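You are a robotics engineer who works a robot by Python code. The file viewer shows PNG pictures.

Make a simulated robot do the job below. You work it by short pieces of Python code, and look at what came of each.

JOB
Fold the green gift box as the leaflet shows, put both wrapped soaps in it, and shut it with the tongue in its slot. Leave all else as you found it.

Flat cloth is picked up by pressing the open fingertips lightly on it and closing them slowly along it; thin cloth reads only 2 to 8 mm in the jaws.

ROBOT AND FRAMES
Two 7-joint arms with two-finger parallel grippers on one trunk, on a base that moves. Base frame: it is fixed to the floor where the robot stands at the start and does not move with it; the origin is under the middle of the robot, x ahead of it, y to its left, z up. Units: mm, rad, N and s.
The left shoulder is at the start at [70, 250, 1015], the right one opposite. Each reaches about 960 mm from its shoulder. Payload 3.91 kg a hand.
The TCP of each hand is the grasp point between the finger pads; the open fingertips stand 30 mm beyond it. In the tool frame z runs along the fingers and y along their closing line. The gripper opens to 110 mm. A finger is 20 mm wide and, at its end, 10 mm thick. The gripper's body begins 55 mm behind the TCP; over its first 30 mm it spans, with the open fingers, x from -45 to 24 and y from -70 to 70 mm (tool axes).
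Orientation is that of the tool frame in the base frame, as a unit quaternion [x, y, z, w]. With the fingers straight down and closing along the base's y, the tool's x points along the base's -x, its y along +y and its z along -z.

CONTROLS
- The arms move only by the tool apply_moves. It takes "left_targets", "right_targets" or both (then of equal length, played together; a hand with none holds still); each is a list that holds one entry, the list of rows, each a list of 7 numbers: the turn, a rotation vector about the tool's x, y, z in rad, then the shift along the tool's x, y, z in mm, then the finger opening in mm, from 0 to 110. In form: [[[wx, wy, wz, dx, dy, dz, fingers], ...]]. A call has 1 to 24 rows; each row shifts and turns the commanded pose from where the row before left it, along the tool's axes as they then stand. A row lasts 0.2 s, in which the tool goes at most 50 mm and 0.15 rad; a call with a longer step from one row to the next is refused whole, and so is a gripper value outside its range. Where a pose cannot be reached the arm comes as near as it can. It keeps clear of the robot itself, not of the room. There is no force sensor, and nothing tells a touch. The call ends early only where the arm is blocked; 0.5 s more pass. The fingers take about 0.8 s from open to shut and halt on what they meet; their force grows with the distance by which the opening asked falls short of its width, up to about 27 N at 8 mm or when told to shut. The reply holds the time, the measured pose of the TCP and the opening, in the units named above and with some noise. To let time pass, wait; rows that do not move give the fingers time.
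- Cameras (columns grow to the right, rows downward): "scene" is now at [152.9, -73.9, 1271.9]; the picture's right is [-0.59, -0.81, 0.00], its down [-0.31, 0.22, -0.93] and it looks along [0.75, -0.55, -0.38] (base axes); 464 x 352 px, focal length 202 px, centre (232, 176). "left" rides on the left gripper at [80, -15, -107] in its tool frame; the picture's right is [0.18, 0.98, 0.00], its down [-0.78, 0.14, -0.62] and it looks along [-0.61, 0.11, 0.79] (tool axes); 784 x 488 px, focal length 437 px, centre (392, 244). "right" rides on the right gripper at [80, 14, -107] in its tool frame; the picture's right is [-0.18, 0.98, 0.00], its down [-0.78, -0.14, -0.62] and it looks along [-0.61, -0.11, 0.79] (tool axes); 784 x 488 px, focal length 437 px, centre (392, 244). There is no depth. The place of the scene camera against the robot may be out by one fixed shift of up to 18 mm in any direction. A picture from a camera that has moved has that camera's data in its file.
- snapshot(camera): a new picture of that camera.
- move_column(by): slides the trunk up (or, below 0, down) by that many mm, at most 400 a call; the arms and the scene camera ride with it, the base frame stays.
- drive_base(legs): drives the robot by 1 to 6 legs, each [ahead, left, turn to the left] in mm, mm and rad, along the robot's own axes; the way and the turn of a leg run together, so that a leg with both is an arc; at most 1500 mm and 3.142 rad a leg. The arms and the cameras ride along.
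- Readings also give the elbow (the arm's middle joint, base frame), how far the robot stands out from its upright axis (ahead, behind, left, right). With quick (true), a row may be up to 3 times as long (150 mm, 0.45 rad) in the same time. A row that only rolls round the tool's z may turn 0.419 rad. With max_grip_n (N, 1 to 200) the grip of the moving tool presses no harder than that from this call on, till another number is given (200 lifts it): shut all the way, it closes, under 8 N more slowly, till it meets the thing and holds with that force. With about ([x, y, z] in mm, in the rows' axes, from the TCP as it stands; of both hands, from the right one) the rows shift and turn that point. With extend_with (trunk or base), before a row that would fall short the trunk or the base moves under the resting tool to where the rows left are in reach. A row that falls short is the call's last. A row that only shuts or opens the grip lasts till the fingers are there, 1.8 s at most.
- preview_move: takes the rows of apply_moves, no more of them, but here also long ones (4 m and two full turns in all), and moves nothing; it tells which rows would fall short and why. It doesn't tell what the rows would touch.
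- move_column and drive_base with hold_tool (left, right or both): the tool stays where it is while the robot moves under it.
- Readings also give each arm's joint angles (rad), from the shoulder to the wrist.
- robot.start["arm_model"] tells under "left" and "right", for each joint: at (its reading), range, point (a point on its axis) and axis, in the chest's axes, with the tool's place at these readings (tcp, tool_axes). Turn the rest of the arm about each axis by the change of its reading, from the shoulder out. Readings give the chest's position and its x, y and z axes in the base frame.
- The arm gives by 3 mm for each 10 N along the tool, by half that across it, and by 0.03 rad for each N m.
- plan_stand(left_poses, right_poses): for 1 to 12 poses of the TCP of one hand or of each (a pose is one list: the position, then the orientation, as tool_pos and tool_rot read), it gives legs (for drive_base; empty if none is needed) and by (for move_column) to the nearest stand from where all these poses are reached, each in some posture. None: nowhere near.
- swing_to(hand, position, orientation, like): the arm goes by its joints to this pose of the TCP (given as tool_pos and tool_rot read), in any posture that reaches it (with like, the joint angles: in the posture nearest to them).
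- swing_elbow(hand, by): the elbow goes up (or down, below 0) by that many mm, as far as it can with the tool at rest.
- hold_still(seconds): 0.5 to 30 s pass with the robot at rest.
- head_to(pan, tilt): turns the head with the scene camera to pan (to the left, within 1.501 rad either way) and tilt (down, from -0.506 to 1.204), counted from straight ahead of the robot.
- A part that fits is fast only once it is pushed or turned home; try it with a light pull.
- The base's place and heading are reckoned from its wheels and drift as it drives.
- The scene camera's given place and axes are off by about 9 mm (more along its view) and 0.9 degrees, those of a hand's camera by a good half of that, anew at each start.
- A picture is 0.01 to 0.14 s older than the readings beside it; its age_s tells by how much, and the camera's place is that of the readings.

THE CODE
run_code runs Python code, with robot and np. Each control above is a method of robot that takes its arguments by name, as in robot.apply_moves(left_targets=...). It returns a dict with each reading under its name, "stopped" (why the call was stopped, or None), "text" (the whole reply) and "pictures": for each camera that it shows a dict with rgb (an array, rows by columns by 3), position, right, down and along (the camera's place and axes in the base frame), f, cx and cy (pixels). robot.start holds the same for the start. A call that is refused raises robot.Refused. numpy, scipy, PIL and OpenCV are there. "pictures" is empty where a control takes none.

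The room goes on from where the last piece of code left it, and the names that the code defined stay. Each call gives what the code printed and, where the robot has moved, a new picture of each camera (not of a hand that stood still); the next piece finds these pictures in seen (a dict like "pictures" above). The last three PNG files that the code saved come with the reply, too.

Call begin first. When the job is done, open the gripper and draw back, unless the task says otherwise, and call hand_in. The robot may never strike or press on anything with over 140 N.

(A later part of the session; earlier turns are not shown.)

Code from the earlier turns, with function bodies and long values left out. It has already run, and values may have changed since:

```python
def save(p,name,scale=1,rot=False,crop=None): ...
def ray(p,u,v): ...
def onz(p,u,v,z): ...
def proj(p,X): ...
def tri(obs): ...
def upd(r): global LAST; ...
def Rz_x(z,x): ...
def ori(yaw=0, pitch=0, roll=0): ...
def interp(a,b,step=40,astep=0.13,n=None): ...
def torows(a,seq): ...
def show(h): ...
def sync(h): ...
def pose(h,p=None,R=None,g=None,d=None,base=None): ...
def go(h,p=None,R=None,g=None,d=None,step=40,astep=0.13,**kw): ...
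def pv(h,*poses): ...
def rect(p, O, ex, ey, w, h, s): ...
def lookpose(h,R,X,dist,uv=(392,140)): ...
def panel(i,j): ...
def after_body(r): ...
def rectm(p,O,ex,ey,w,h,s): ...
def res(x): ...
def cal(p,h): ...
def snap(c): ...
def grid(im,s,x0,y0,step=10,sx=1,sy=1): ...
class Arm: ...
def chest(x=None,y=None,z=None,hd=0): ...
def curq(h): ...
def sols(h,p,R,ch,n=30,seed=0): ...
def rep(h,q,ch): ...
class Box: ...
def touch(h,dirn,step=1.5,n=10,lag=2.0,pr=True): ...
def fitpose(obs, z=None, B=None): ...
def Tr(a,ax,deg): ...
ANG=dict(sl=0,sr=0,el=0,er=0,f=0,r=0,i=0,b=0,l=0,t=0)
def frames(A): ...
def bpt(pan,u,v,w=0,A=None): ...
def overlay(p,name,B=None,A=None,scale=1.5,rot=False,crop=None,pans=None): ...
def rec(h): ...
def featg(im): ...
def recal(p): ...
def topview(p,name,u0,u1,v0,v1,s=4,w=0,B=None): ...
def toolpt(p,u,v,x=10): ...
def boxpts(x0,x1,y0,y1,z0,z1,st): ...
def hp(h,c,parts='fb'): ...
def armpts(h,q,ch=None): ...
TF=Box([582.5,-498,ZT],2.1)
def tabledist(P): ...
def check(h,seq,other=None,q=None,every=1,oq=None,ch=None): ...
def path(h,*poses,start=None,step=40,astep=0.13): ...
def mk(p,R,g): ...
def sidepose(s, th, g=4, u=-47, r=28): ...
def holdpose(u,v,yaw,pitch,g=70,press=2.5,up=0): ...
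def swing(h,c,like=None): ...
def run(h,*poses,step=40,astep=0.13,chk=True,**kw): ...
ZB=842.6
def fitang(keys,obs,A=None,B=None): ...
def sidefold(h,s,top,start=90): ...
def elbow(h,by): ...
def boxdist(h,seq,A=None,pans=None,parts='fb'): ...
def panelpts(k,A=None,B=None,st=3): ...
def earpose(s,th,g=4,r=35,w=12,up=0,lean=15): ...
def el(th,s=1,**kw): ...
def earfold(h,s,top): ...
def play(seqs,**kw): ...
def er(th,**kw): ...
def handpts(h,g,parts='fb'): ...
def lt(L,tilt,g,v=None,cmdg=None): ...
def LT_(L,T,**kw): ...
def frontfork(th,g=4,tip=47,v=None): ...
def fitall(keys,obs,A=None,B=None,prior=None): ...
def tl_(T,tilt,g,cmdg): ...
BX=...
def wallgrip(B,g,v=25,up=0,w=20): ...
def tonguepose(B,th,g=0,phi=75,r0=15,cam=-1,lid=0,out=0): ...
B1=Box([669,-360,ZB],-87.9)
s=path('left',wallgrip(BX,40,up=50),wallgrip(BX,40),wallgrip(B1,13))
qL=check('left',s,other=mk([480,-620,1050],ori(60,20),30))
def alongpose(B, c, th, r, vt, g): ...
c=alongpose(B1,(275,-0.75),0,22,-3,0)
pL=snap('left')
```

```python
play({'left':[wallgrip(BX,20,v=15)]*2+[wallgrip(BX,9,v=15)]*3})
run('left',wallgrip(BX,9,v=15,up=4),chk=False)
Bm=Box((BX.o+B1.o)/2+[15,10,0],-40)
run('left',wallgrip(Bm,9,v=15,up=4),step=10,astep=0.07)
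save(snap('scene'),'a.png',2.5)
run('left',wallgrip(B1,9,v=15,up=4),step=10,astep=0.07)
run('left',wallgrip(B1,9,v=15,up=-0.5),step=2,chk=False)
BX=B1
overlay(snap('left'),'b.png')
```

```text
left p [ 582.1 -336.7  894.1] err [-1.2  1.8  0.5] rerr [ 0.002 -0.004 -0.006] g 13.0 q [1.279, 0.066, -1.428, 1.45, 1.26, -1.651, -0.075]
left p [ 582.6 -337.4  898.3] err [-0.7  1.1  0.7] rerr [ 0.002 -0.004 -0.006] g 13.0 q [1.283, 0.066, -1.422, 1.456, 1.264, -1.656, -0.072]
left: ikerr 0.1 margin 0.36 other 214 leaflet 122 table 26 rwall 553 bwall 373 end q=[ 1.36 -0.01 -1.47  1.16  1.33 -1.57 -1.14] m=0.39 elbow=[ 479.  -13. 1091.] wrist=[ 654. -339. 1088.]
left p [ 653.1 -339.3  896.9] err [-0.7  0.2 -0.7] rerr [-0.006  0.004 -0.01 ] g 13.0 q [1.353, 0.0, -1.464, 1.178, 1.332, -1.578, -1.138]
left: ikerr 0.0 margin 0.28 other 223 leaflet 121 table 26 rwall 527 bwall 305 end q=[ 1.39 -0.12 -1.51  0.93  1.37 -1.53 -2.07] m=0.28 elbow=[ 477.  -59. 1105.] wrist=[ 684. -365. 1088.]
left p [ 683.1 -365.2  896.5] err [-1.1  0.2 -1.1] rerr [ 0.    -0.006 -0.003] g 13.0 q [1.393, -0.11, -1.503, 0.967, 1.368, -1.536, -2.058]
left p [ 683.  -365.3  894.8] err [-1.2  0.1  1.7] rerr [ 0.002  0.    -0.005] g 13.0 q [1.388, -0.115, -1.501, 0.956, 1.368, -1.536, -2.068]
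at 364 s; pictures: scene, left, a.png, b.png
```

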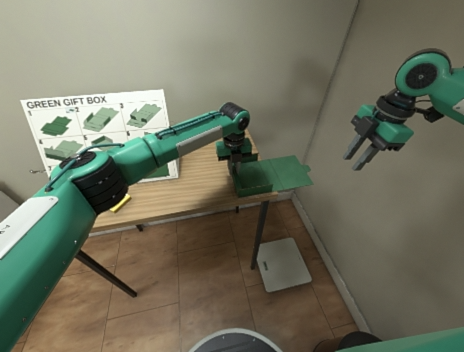

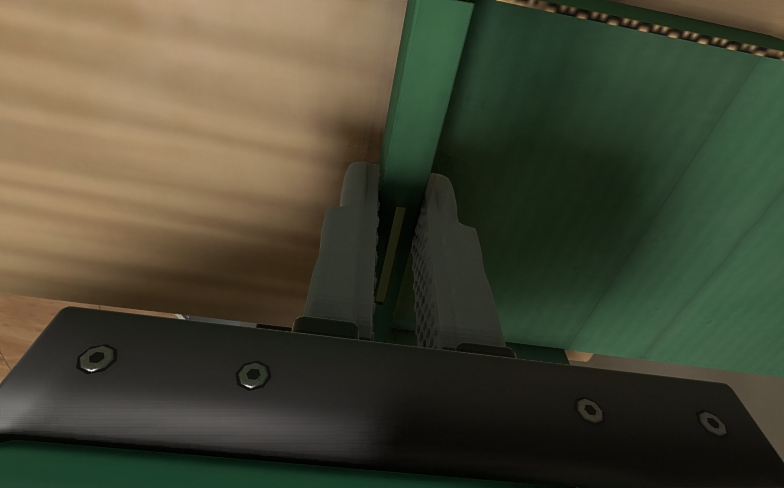

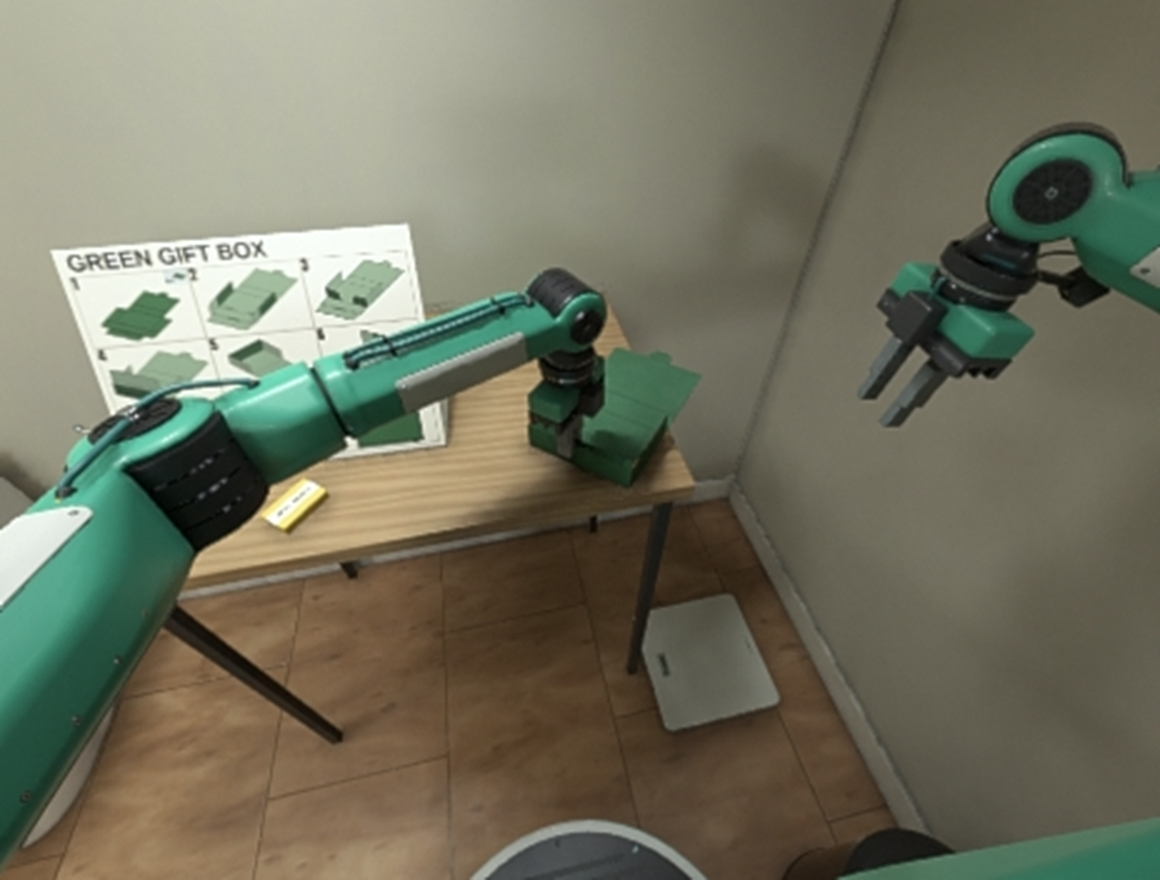

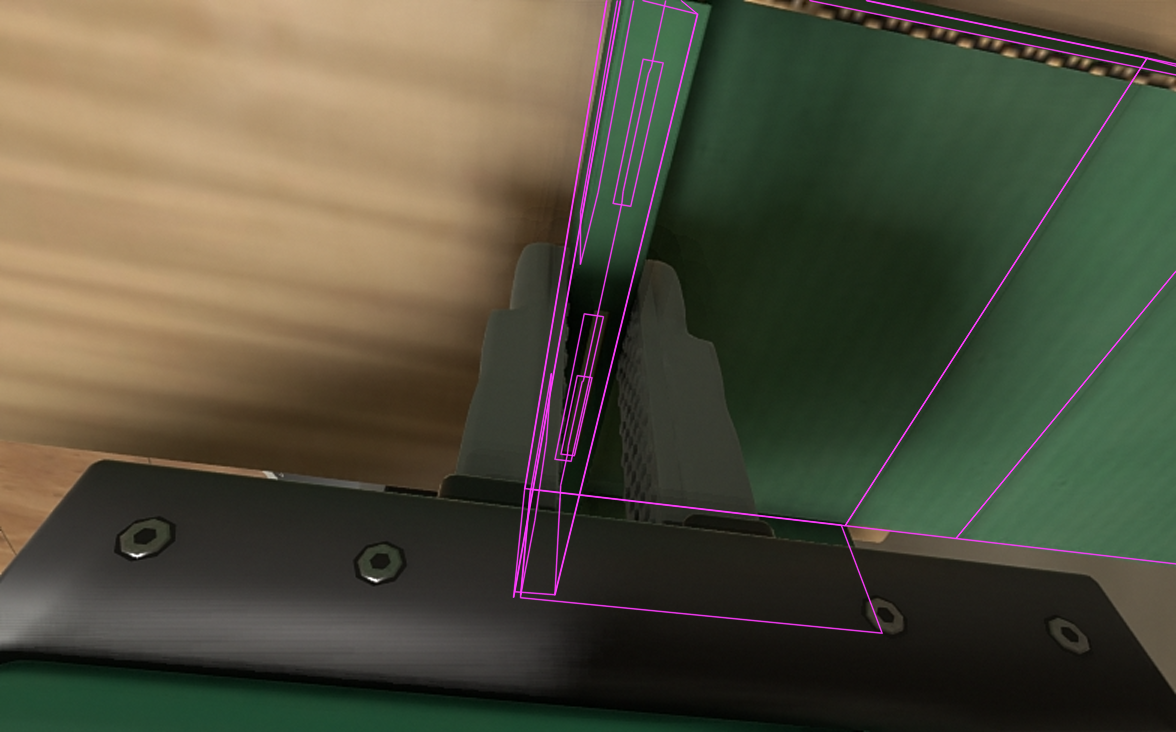

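```python
a=mk([560,-630,1000],ori(10,45,170),60)
b=mk(BX.P(260,-130,70),ori(2.1,70,180),80)
run('right',a,b)
print(LAST['right_elbow'])
p1=rec('right');overlay(p1,'a.png')
c=alongpose(BX,(275,-4),0,22,-100,50)
run('right',pose('right',p=BX.P(290,-140,60),R=c['R'],g=50),c)
p2=rec('right');overlay(p2,'b.png')
```

```text
right: ikerr 0.1 margin 0.21 other 157 leaflet 437 table 92 rwall 21 bwall 515 end q=[ 0.82  1.46 -1.45  2.28 -0.38 -0.84 -1.33] m=0.23 elbow=[ 158. -893. 1131.] wrist=[ 370. -631.  978.]
right p [ 550.7 -623.7  915. ] err [2.1 0.9 2.4] rerr [-0.002 -0.006 -0.002] g 79.9 q [0.757, 1.461, -1.372, 2.29, -0.37, -0.846, -1.351]
[152.9, -891.5, 1130.7]
right: ikerr 0.0 margin 0.25 other 177 leaflet 452 table 107 rwall 23 bwall 532 end q=[ 0.49  1.33 -1.38  1.98 -1.16 -1.02  0.79] m=0.53 elbow=[ 166. -881. 1073.] wrist=[ 359. -669.  839.]
right p [ 551.  -660.7  839.6] err [2.  0.9 1. ] rerr [ 0.    -0.006 -0.003] g 49.9 q [0.557, 1.333, -1.463, 1.988, -1.159, -1.045, 0.798]
at 374 s; pictures: scene, right, a.png, b.png
```

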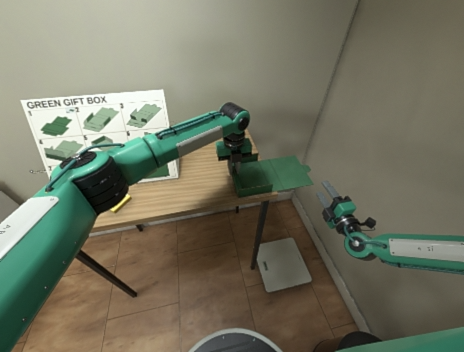

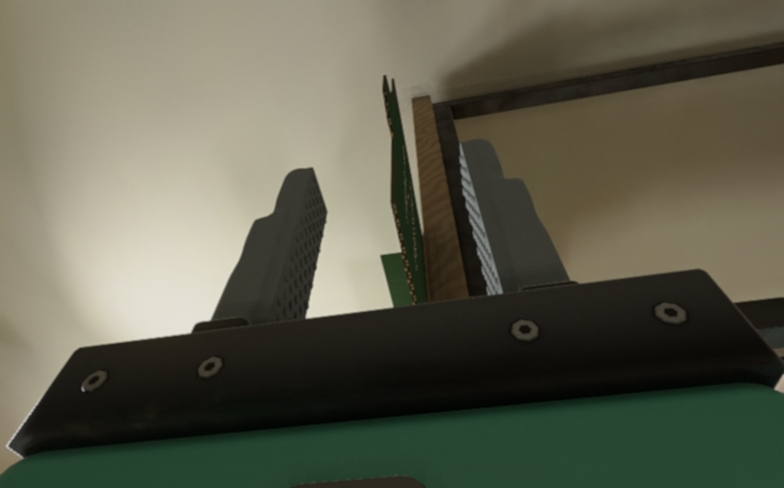

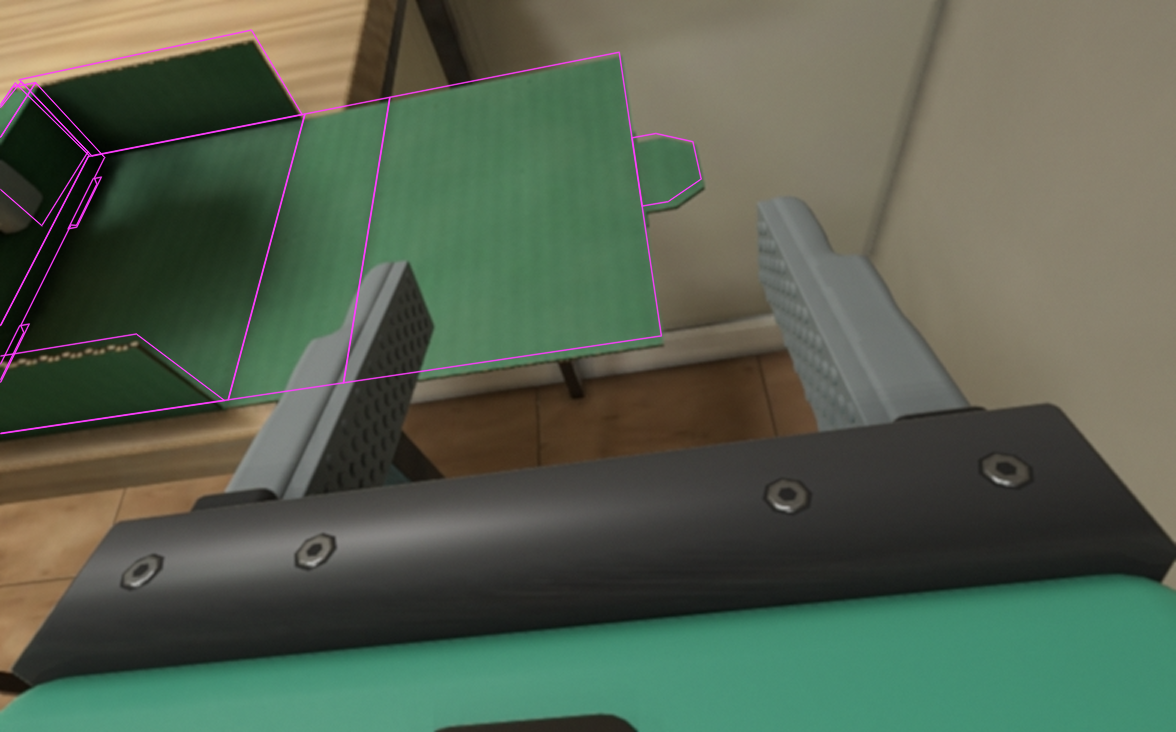

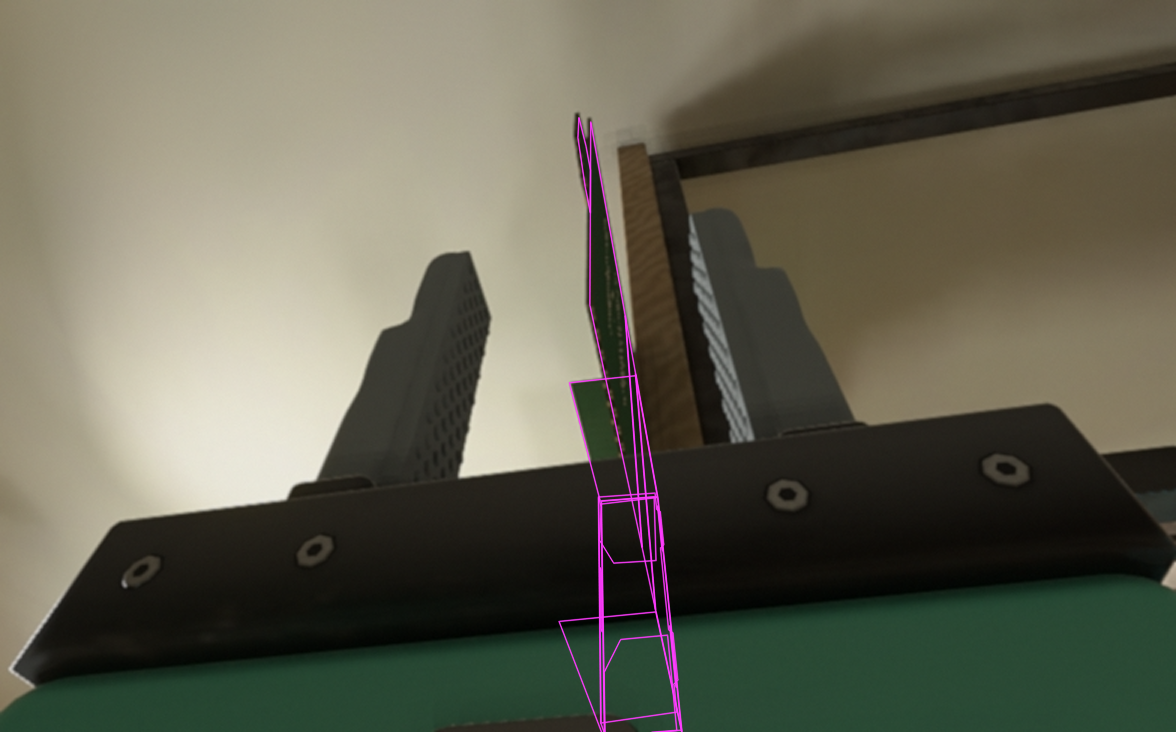

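```python
BX=Box(BX.P(0.3,-1.5,0),BX.yaw)
def tg(th,g,r=21.5,vt=-4): return alongpose(BX,(275,-0.5),th,r,vt,g)
run('right',tg(0,24,vt=-60),tg(0,24),step=15)
pR=snap('right');overlay(pR,'a.png',pans=['l','t'])
save(snap('scene'),'b.png',5,crop=(215,135,365,235))
```

```text
right: ikerr 0.1 margin 0.55 other 206 leaflet 469 table 117 rwall 37 bwall 440 end q=[ 0.68  1.19 -1.4   1.79 -1.06 -0.87  0.77] m=0.72 elbow=[ 215. -861. 1047.] wrist=[ 453. -665.  842.]
right p [ 644.3 -657.6  845.1] err [0.9 0.3 3. ] rerr [ 0.002 -0.002 -0.001] g 24.2 q [0.658, 1.199, -1.372, 1.806, -1.063, -0.867, 0.752]
at 376 s; pictures: scene, right, a.png, b.png
```

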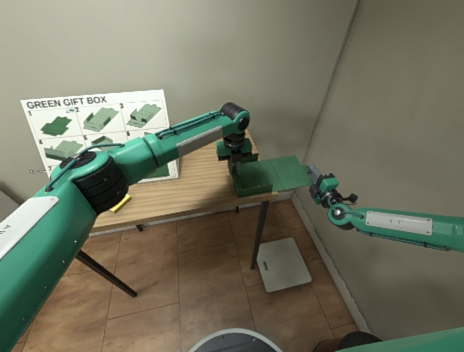

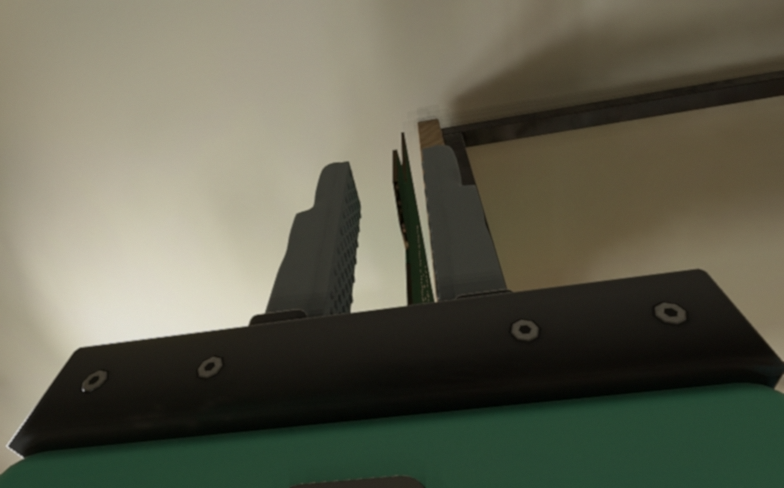

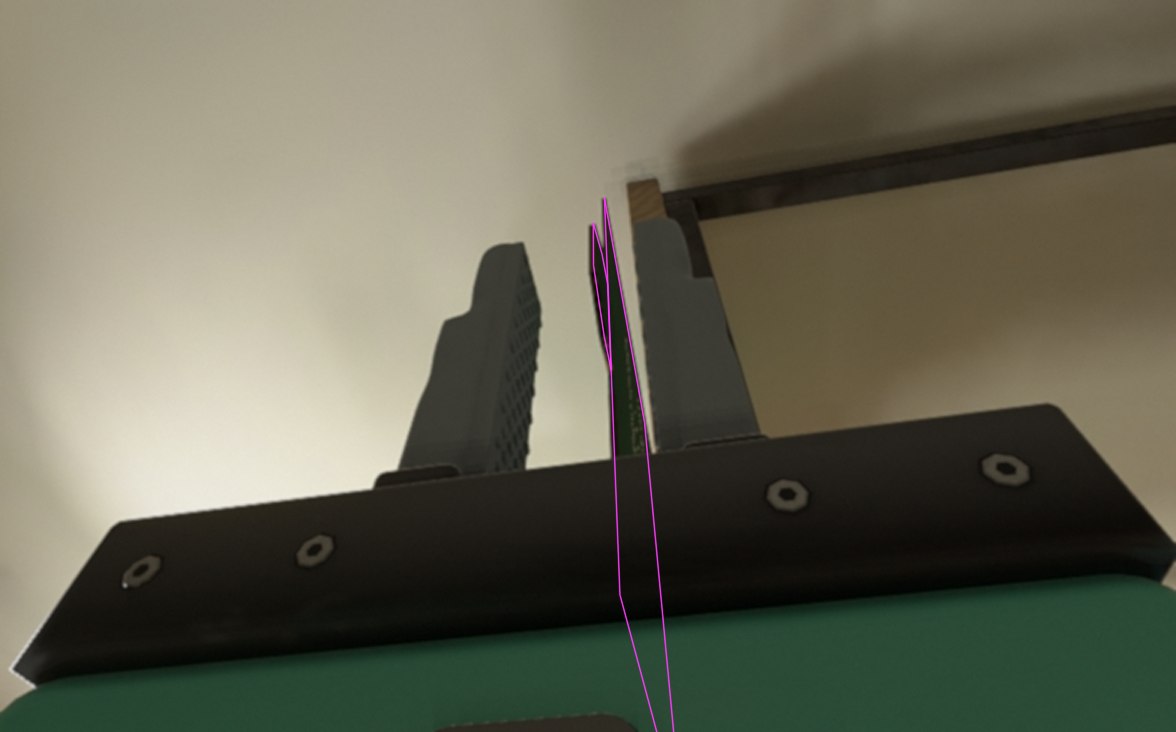

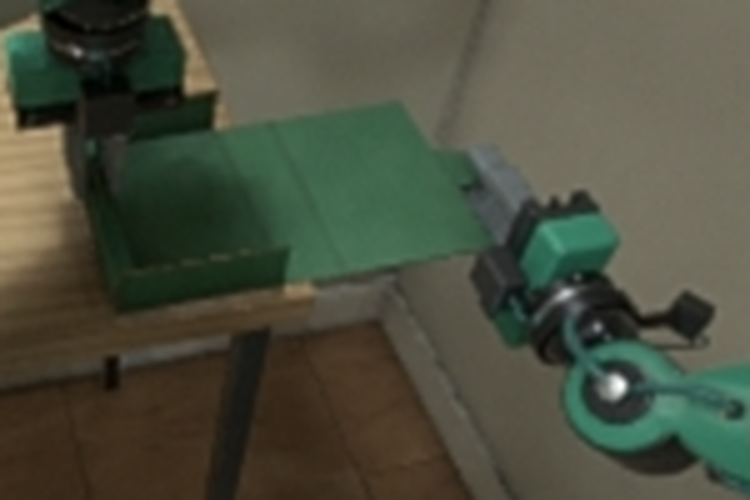

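```python
def tg(th,g,r=21.5,vt=-4,dz=-1.5): return alongpose(BX,(275,-0.5+dz),th,r,vt,g)
play({'right':[tg(0,24)]*2})
play({'right':[tg(0,6)]*3+[tg(0,0)]*4},max_grip_n=10)
play({'right':[tg(t,0,dz=-1.5+t/70) for t in range(5,71,5)]})
pR=snap('right');overlay(pR,'a.png',pans=['l','t','b'],A=dict(ANG,t=70))
```

```text
right p [ 645.9 -657.1  842. ] err [2.5 0.8 1.4] rerr [ 0.002 -0.002 -0.001] g 24.2 q [0.656, 1.197, -1.372, 1.803, -1.065, -0.869, 0.752]
right p [ 645.8 -657.   842.2] err [2.4 0.9 1.6] rerr [-0.008 -0.002 -0.003] g 1.2 q [0.654, 1.197, -1.368, 1.805, -1.063, -0.867, 0.745]
right p [ 644.4 -644.6  863.5] err [ 1.5 -0.8  1.7] rerr [-0.005  0.     0.001] g 1.2 q [0.81, 1.215, -1.524, 1.866, -0.984, -0.913, -0.517]
at 383 s; pictures: scene, right, a.png
```

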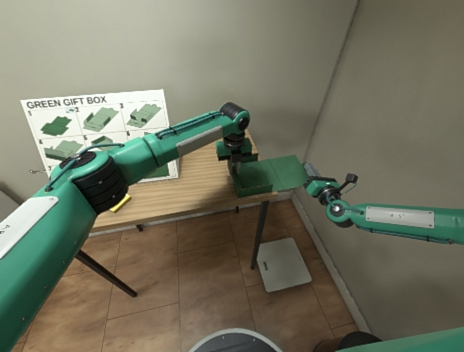

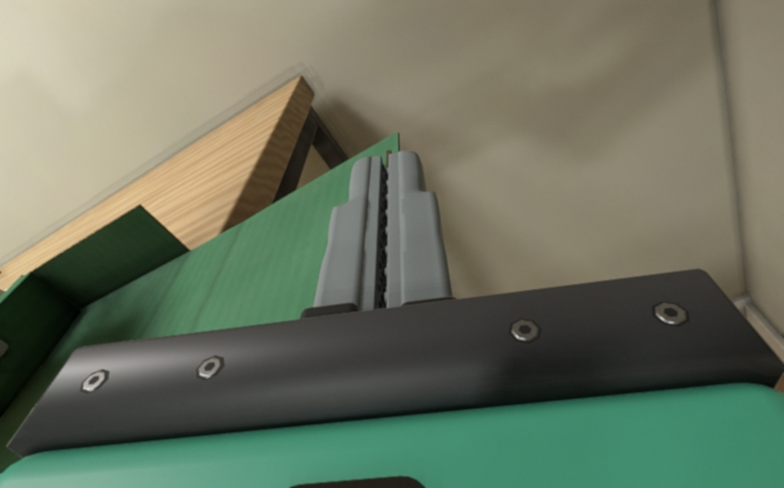

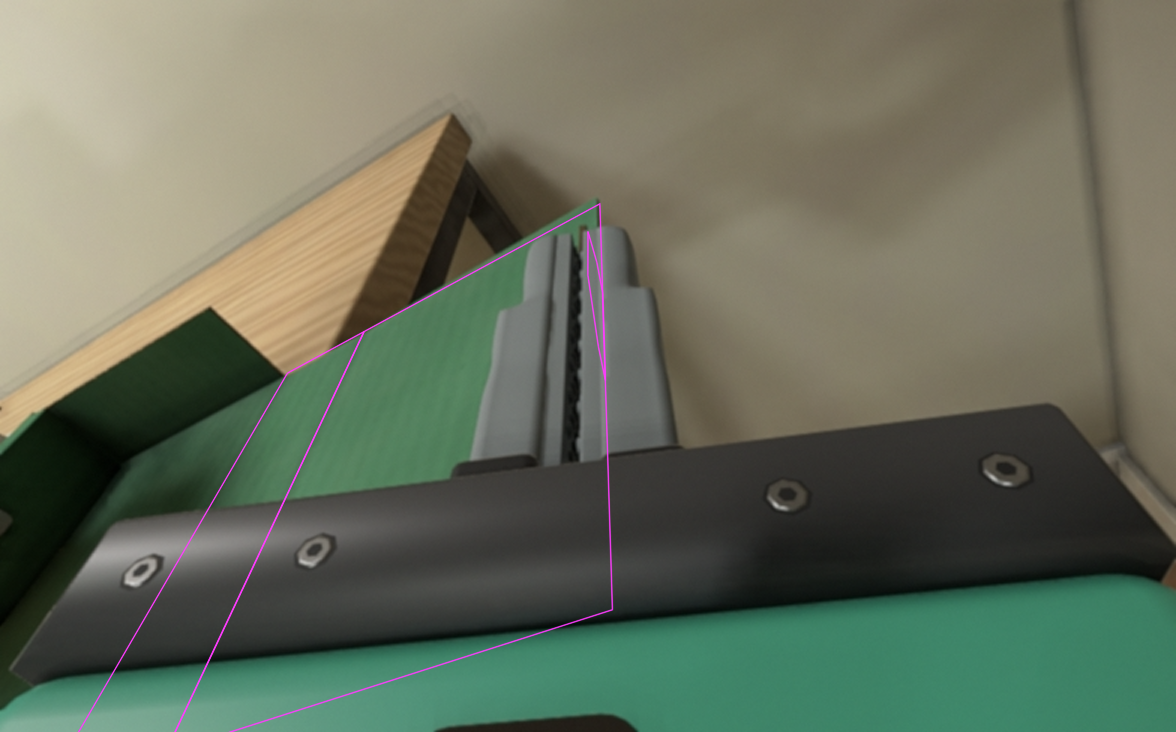

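```python
play({'right':[tg(t,0,dz=-0.5) for t in list(range(75,131,5))+[130,130]]})
pR=snap('right');overlay(pR,'a.png',pans=['l','t','b'],A=dict(ANG,t=130),scale=2.5,crop=(150,60,600,330))
play({'right':[tg(t,0,dz=-0.5) for t in range(124,89,-6)]+[tg(90,0,dz=-0.5)]})
play({'right':[tg(90,26,dz=-0.5)]*3})
upd(robot.hold_still(seconds=1.5))
pR=snap('right');overlay(pR,'b.png',pans=['l','t','b'],A=dict(ANG,t=90),scale=3,crop=(250,90,550,330))
```

```text
right p [ 642.8 -623.2  860.7] err [ 0.7 -0.6  2.6] rerr [ 0.002  0.008 -0.01 ] g 1.2 q [0.897, 1.176, -1.637, 1.88, -0.934, -0.976, -1.588]
right p [ 643.5 -636.   865. ] err [0.9 0.5 1.9] rerr [-0.001 -0.003 -0.007] g 1.2 q [0.829, 1.201, -1.55, 1.871, -0.97, -0.939, -0.876]
right p [ 643.7 -635.   865.4] err [1.1 1.5 2.3] rerr [ 0.    -0.003  0.003] g 26.2 q [0.831, 1.203, -1.55, 1.873, -0.977, -0.93, -0.869]
at 390 s; pictures: scene, right, a.png, b.png
```

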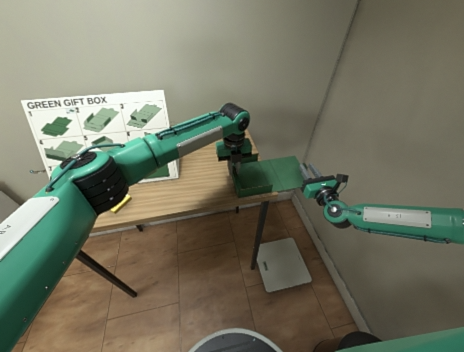

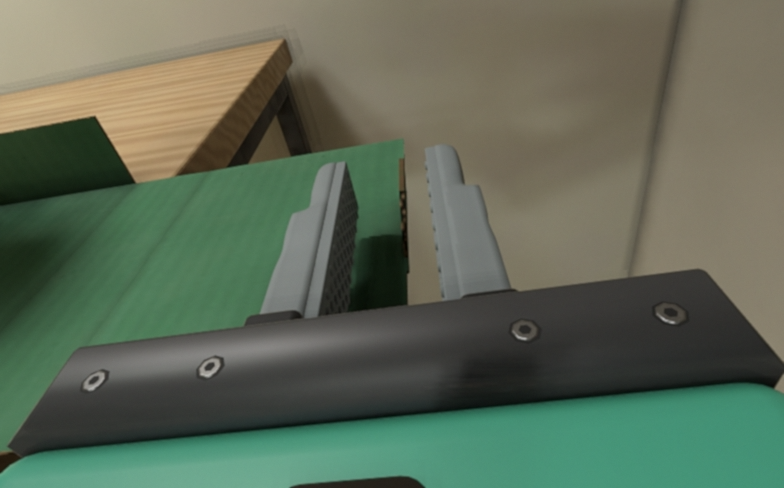

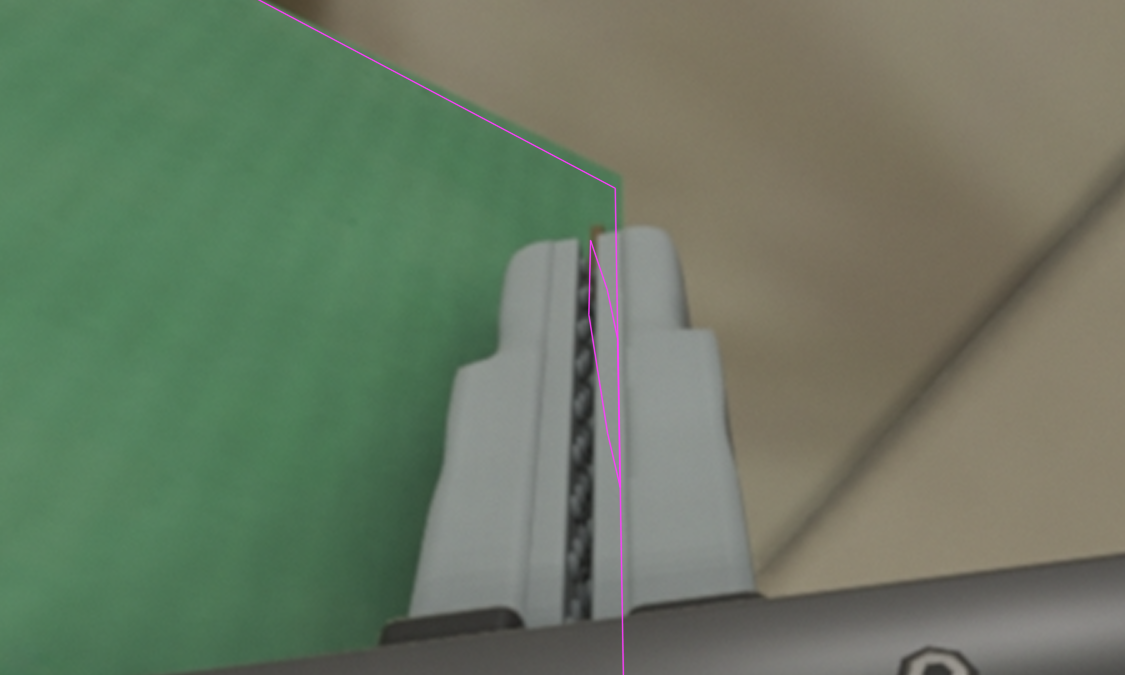

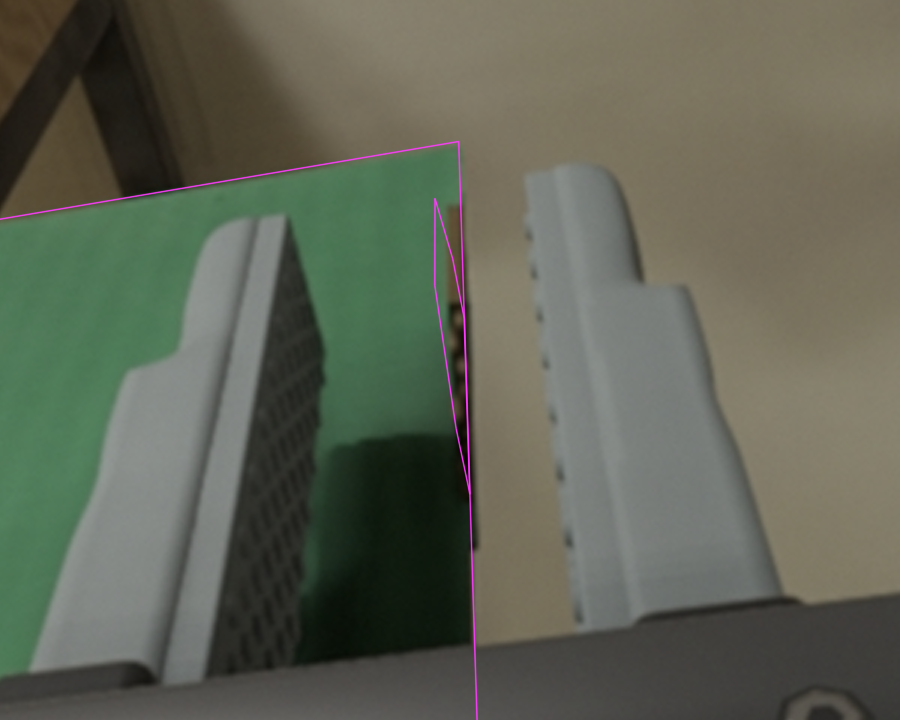

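```python
ANG['t']=86
def bw(th,g,r=85,vt=-56): return alongpose(BX,(118.5,-0.75-1.0),th,r,vt,g)
s=path('right',tg(90,26,vt=-100),alongpose(BX,(230,5),45,0,-110,30),bw(0,30,vt=-100),step=25);check('right',s);boxdist('right',s,pans=['l','t','b','sr'])
play({'right':s})
run('right',bw(0,30),step=15)
s=[bw(t,4) for t in range(0,91,5)];check('right',s)
play({'right':[bw(0,4)]*2})
play({'right':s[1:]})
pR=snap('right');overlay(pR,'a.png',A=dict(ANG,b=90));save(snap('scene'),'b.png',5,crop=(200,105,350,215))
```

```text
right: ikerr 0.0 margin 0.43 other 169 leaflet 418 table 60 rwall 35 bwall 464 end q=[ 0.59  1.17 -1.5   2.07 -1.05 -1.15  0.55] m=0.44 elbow=[ 205. -856. 1031.] wrist=[ 354. -575.  841.]
right {'l': 9, 't': 15, 'b': 39, 'sr': 79}
right p [ 544.1 -568.6  841.8] err [ 0.  -0.1  0.9] rerr [-0.001 -0.007  0.002] g 30.2 q [0.581, 1.175, -1.491, 2.082, -1.056, -1.159, 0.546]
right: ikerr 0.0 margin 0.46 other 150 leaflet 404 table 57 rwall 60 bwall 492 end q=[ 0.64  1.12 -1.46  1.99 -0.99 -1.08  0.54] m=0.52 elbow=[ 225. -848. 1020.] wrist=[ 398. -574.  841.]
right p [ 589.1 -566.9  842.7] err [1.1 0.  1.9] rerr [-0.002 -0.008  0.001] g 30.2 q [0.656, 1.124, -1.482, 1.998, -0.998, -1.094, 0.543]
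right: ikerr 0.0 margin 0.31 other 57 leaflet 317 table 57 rwall 61 bwall 492 end q=[ 0.95  1.02 -1.66  2.2  -0.73 -1.29 -1.27] m=0.31 elbow=[ 291. -825. 1041.] wrist=[ 395. -489.  926.]
right p [ 589.1 -566.9  842.3] err [1.1 0.  1.4] rerr [ 0.002 -0.004  0.001] g 5.0 q [0.654, 1.122, -1.48, 1.998, -0.993, -1.093, 0.541]
right p [ 586.2 -482.4  928. ] err [ 1.3 -0.4  2.1] rerr [-0.004  0.003 -0.001] g 5.5 q [0.935, 1.025, -1.644, 2.206, -0.735, -1.288, -1.286]
at 403 s; pictures: scene, right, a.png, b.png
```

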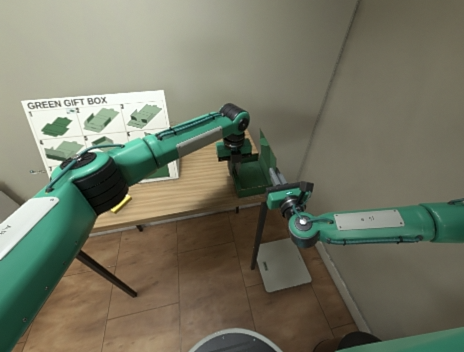

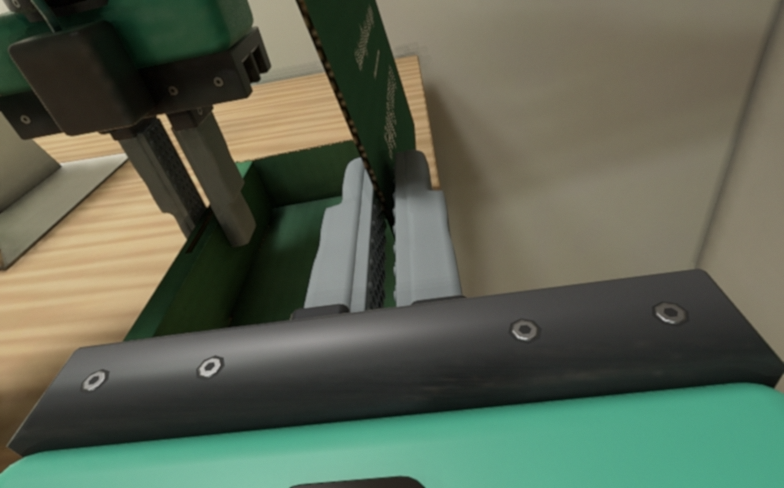

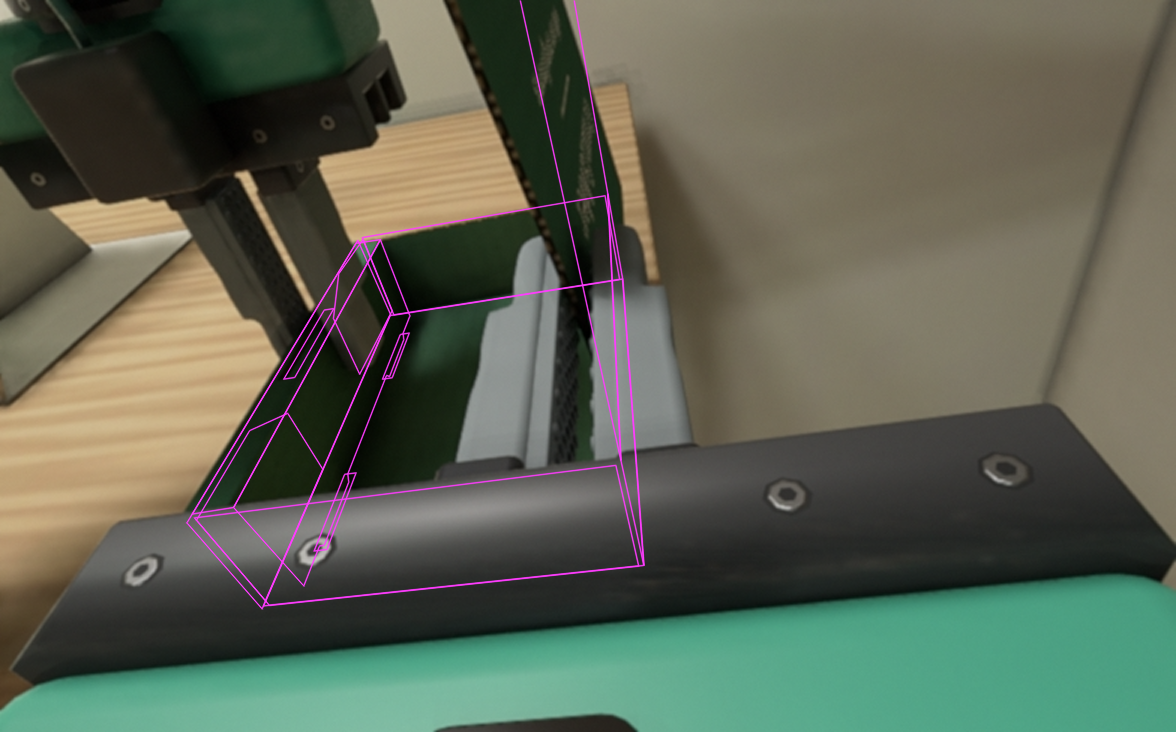

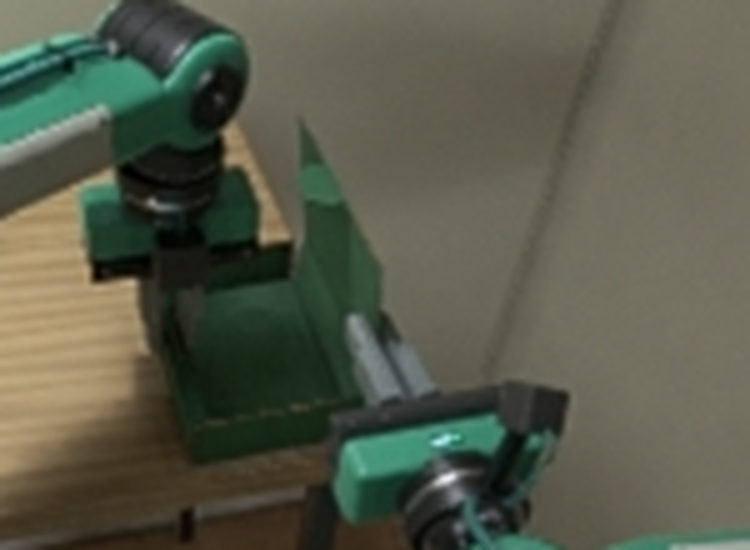

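```python
play({'right':[bw(90,0)]*4})
pR=snap('right');overlay(pR,'a.png',A=dict(ANG,b=90))
play({'right':[bw(t,0) for t in range(85,54,-5)]+[bw(54,0)]})
play({'right':[bw(54,36)]*3})
run('right',bw(54,36,vt=-105),step=15)
pR=rec('right');overlay(pR,'b.png',A=dict(ANG,b=54))
```

```text
right p [ 586.5 -481.5  926.1] err [1.6 0.5 0.2] rerr [-0.007 -0.003 -0.013] g 1.7 q [0.932, 1.016, -1.642, 2.203, -0.738, -1.304, -1.295]
right p [ 587.8 -531.5  910.6] err [1.1 0.4 1. ] rerr [ 0.    -0.007 -0.002] g 1.7 q [0.826, 1.129, -1.548, 2.166, -0.813, -1.168, -0.572]
right p [ 587.5 -531.   910.5] err [0.8 0.9 0.9] rerr [ 0.003 -0.005 -0.004] g 35.9 q [0.824, 1.129, -1.548, 2.168, -0.813, -1.171, -0.571]
right: ikerr 0.1 margin 0.25 other 91 leaflet 365 table 65 rwall 56 bwall 504 end q=[ 0.76  1.19 -1.58  2.26 -0.89 -1.23 -0.56] m=0.25 elbow=[ 224. -859. 1053.] wrist=[ 348. -541.  910.]
right p [ 539.7 -533.4  911. ] err [1.9 0.3 1.4] rerr [ 0.005 -0.005 -0.003] g 35.9 q [0.78, 1.189, -1.6, 2.271, -0.887, -1.248, -0.562]
at 408 s; pictures: scene, right, a.png, b.png
```

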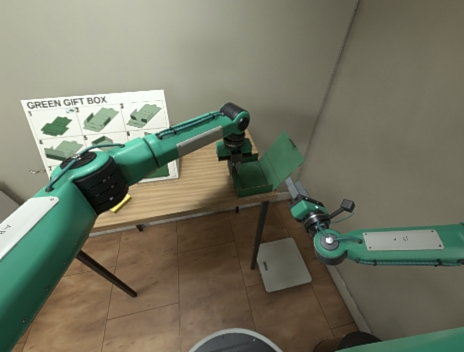

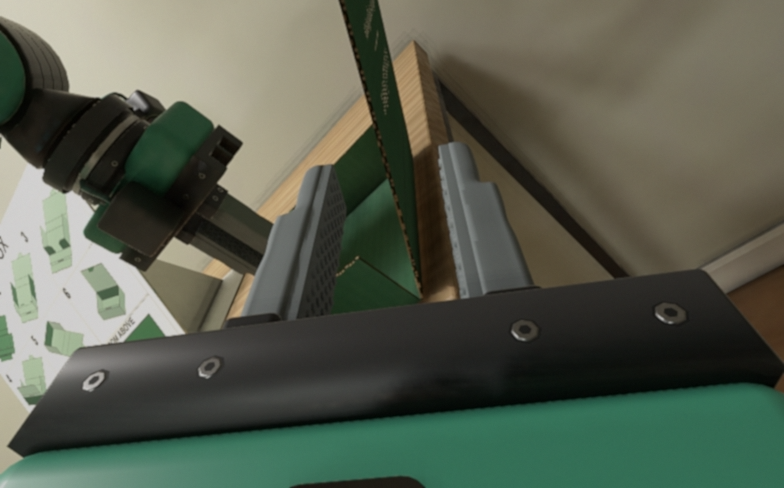

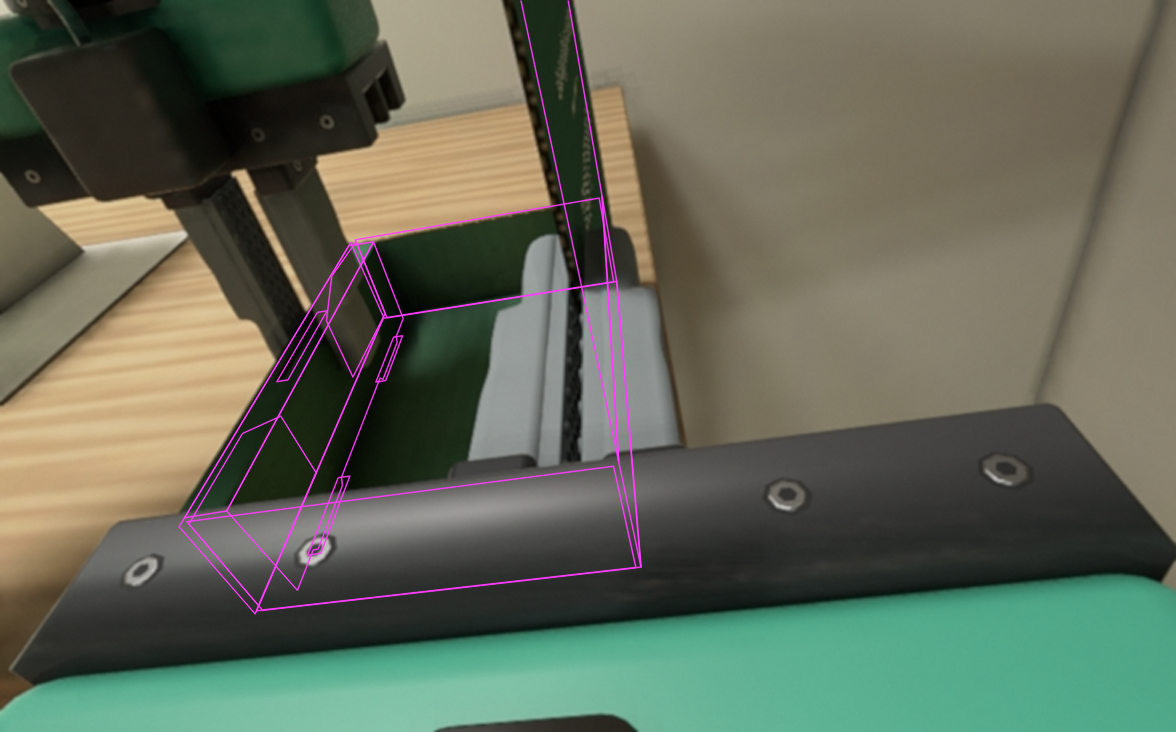

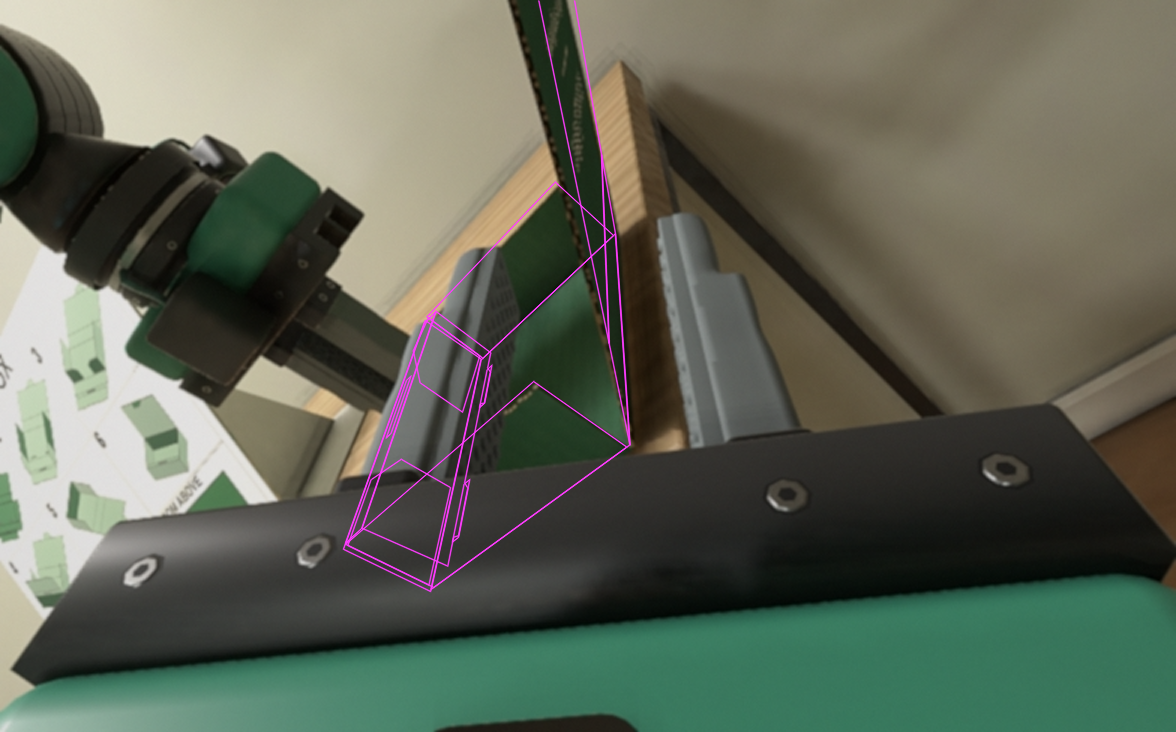

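```python
ANG['b']=57
play({'left':[pose('left',g=40)]*3})
run('left',pose('left',d=[0,0,70]),step=15,chk=False)
run('right',mk([540,-600,980],ori(5,60,150),36))
run('left',mk([600,-200,1010],ori(-90,0),110))
CS=[]
for R_,dist in[(ori(-50,5),250),(ori(10,15),230)]:
    run('left',mk(lookpose('left',R_,[640,25,850],dist,(392,150)),R_,110));CS.append(rec('left'))
save(CS[0],'a.png',3,crop=(250,40,550,270));save(CS[1],'b.png',3,crop=(250,40,550,270))
```

```text
left p [ 683.9 -365.5  893.3] err [-0.3 -0.1  0.2] rerr [-0.     0.002 -0.007] g 40.0 q [1.386, -0.113, -1.503, 0.958, 1.368, -1.534, -2.068]
left p [ 681.3 -365.3  962.5] err [-2.9  0.1 -0.6] rerr [ 0.     0.    -0.007] g 40.0 q [1.471, -0.103, -1.454, 0.995, 1.417, -1.62, -2.049]
right: ikerr 0.0 margin 0.11 other 147 leaflet 384 table 77 rwall 21 bwall 533 end q=[ 1.24  1.51 -1.6   2.4   0.22 -0.85 -2.26] m=0.11 elbow=[ 151. -896. 1162.] wrist=[ 376. -614. 1075.]
right p [ 540.9 -599.4  981.2] err [0.9 0.6 1.2] rerr [ 0.001 -0.005  0.007] g 35.9 q [1.187, 1.515, -1.539, 2.414, 0.218, -0.853, -2.267]
left: ikerr 0.1 margin 0.24 other 186 leaflet 121 table 95 rwall 537 bwall 314 end q=[ 1.43  0.37 -1.33  1.65  1.45 -1.77 -0.34] m=0.24 elbow=[ 460.  136. 1129.] wrist=[ 600. -200. 1200.]
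left p [ 599.4 -199.  1009.3] err [-0.6  1.  -0.7] rerr [ 0.     0.    -0.003] g 109.7 q [1.442, 0.375, -1.333, 1.667, 1.464, -1.768, -0.333]
left: ikerr 0.0 margin 0.25 other 340 leaflet 96 table 97 rwall 744 bwall 404 end q=[ 1.3   0.91 -1.25  1.77  1.44 -1.62 -0.07] m=0.39 elbow=[ 330.  314. 1111.] wrist=[ 600.   65. 1159.]
left p [610.2  55.  967.6] err [-0.5  2.3 -2. ] rerr [-0.002 -0.002 -0.008] g 109.7 q [1.288, 0.927, -1.237, 1.785, 1.433, -1.614, -0.084]
left: ikerr 0.0 margin 0.41 other 469 leaflet 99 table 72 rwall 902 bwall 411 end q=[ 1.2   0.88 -1.24  1.96  1.13 -1.6   1.16] m=0.41 elbow=[ 333.  305. 1085.] wrist=[ 546.    5. 1129.]
left p [593.   16.5 945.6] err [-1.   2.8 -0.1] rerr [-0.     0.002 -0.007] g 109.7 q [1.223, 0.897, -1.257, 1.976, 1.145, -1.585, 1.159]
at 422 s; pictures: scene, right, left, a.png, b.png
```

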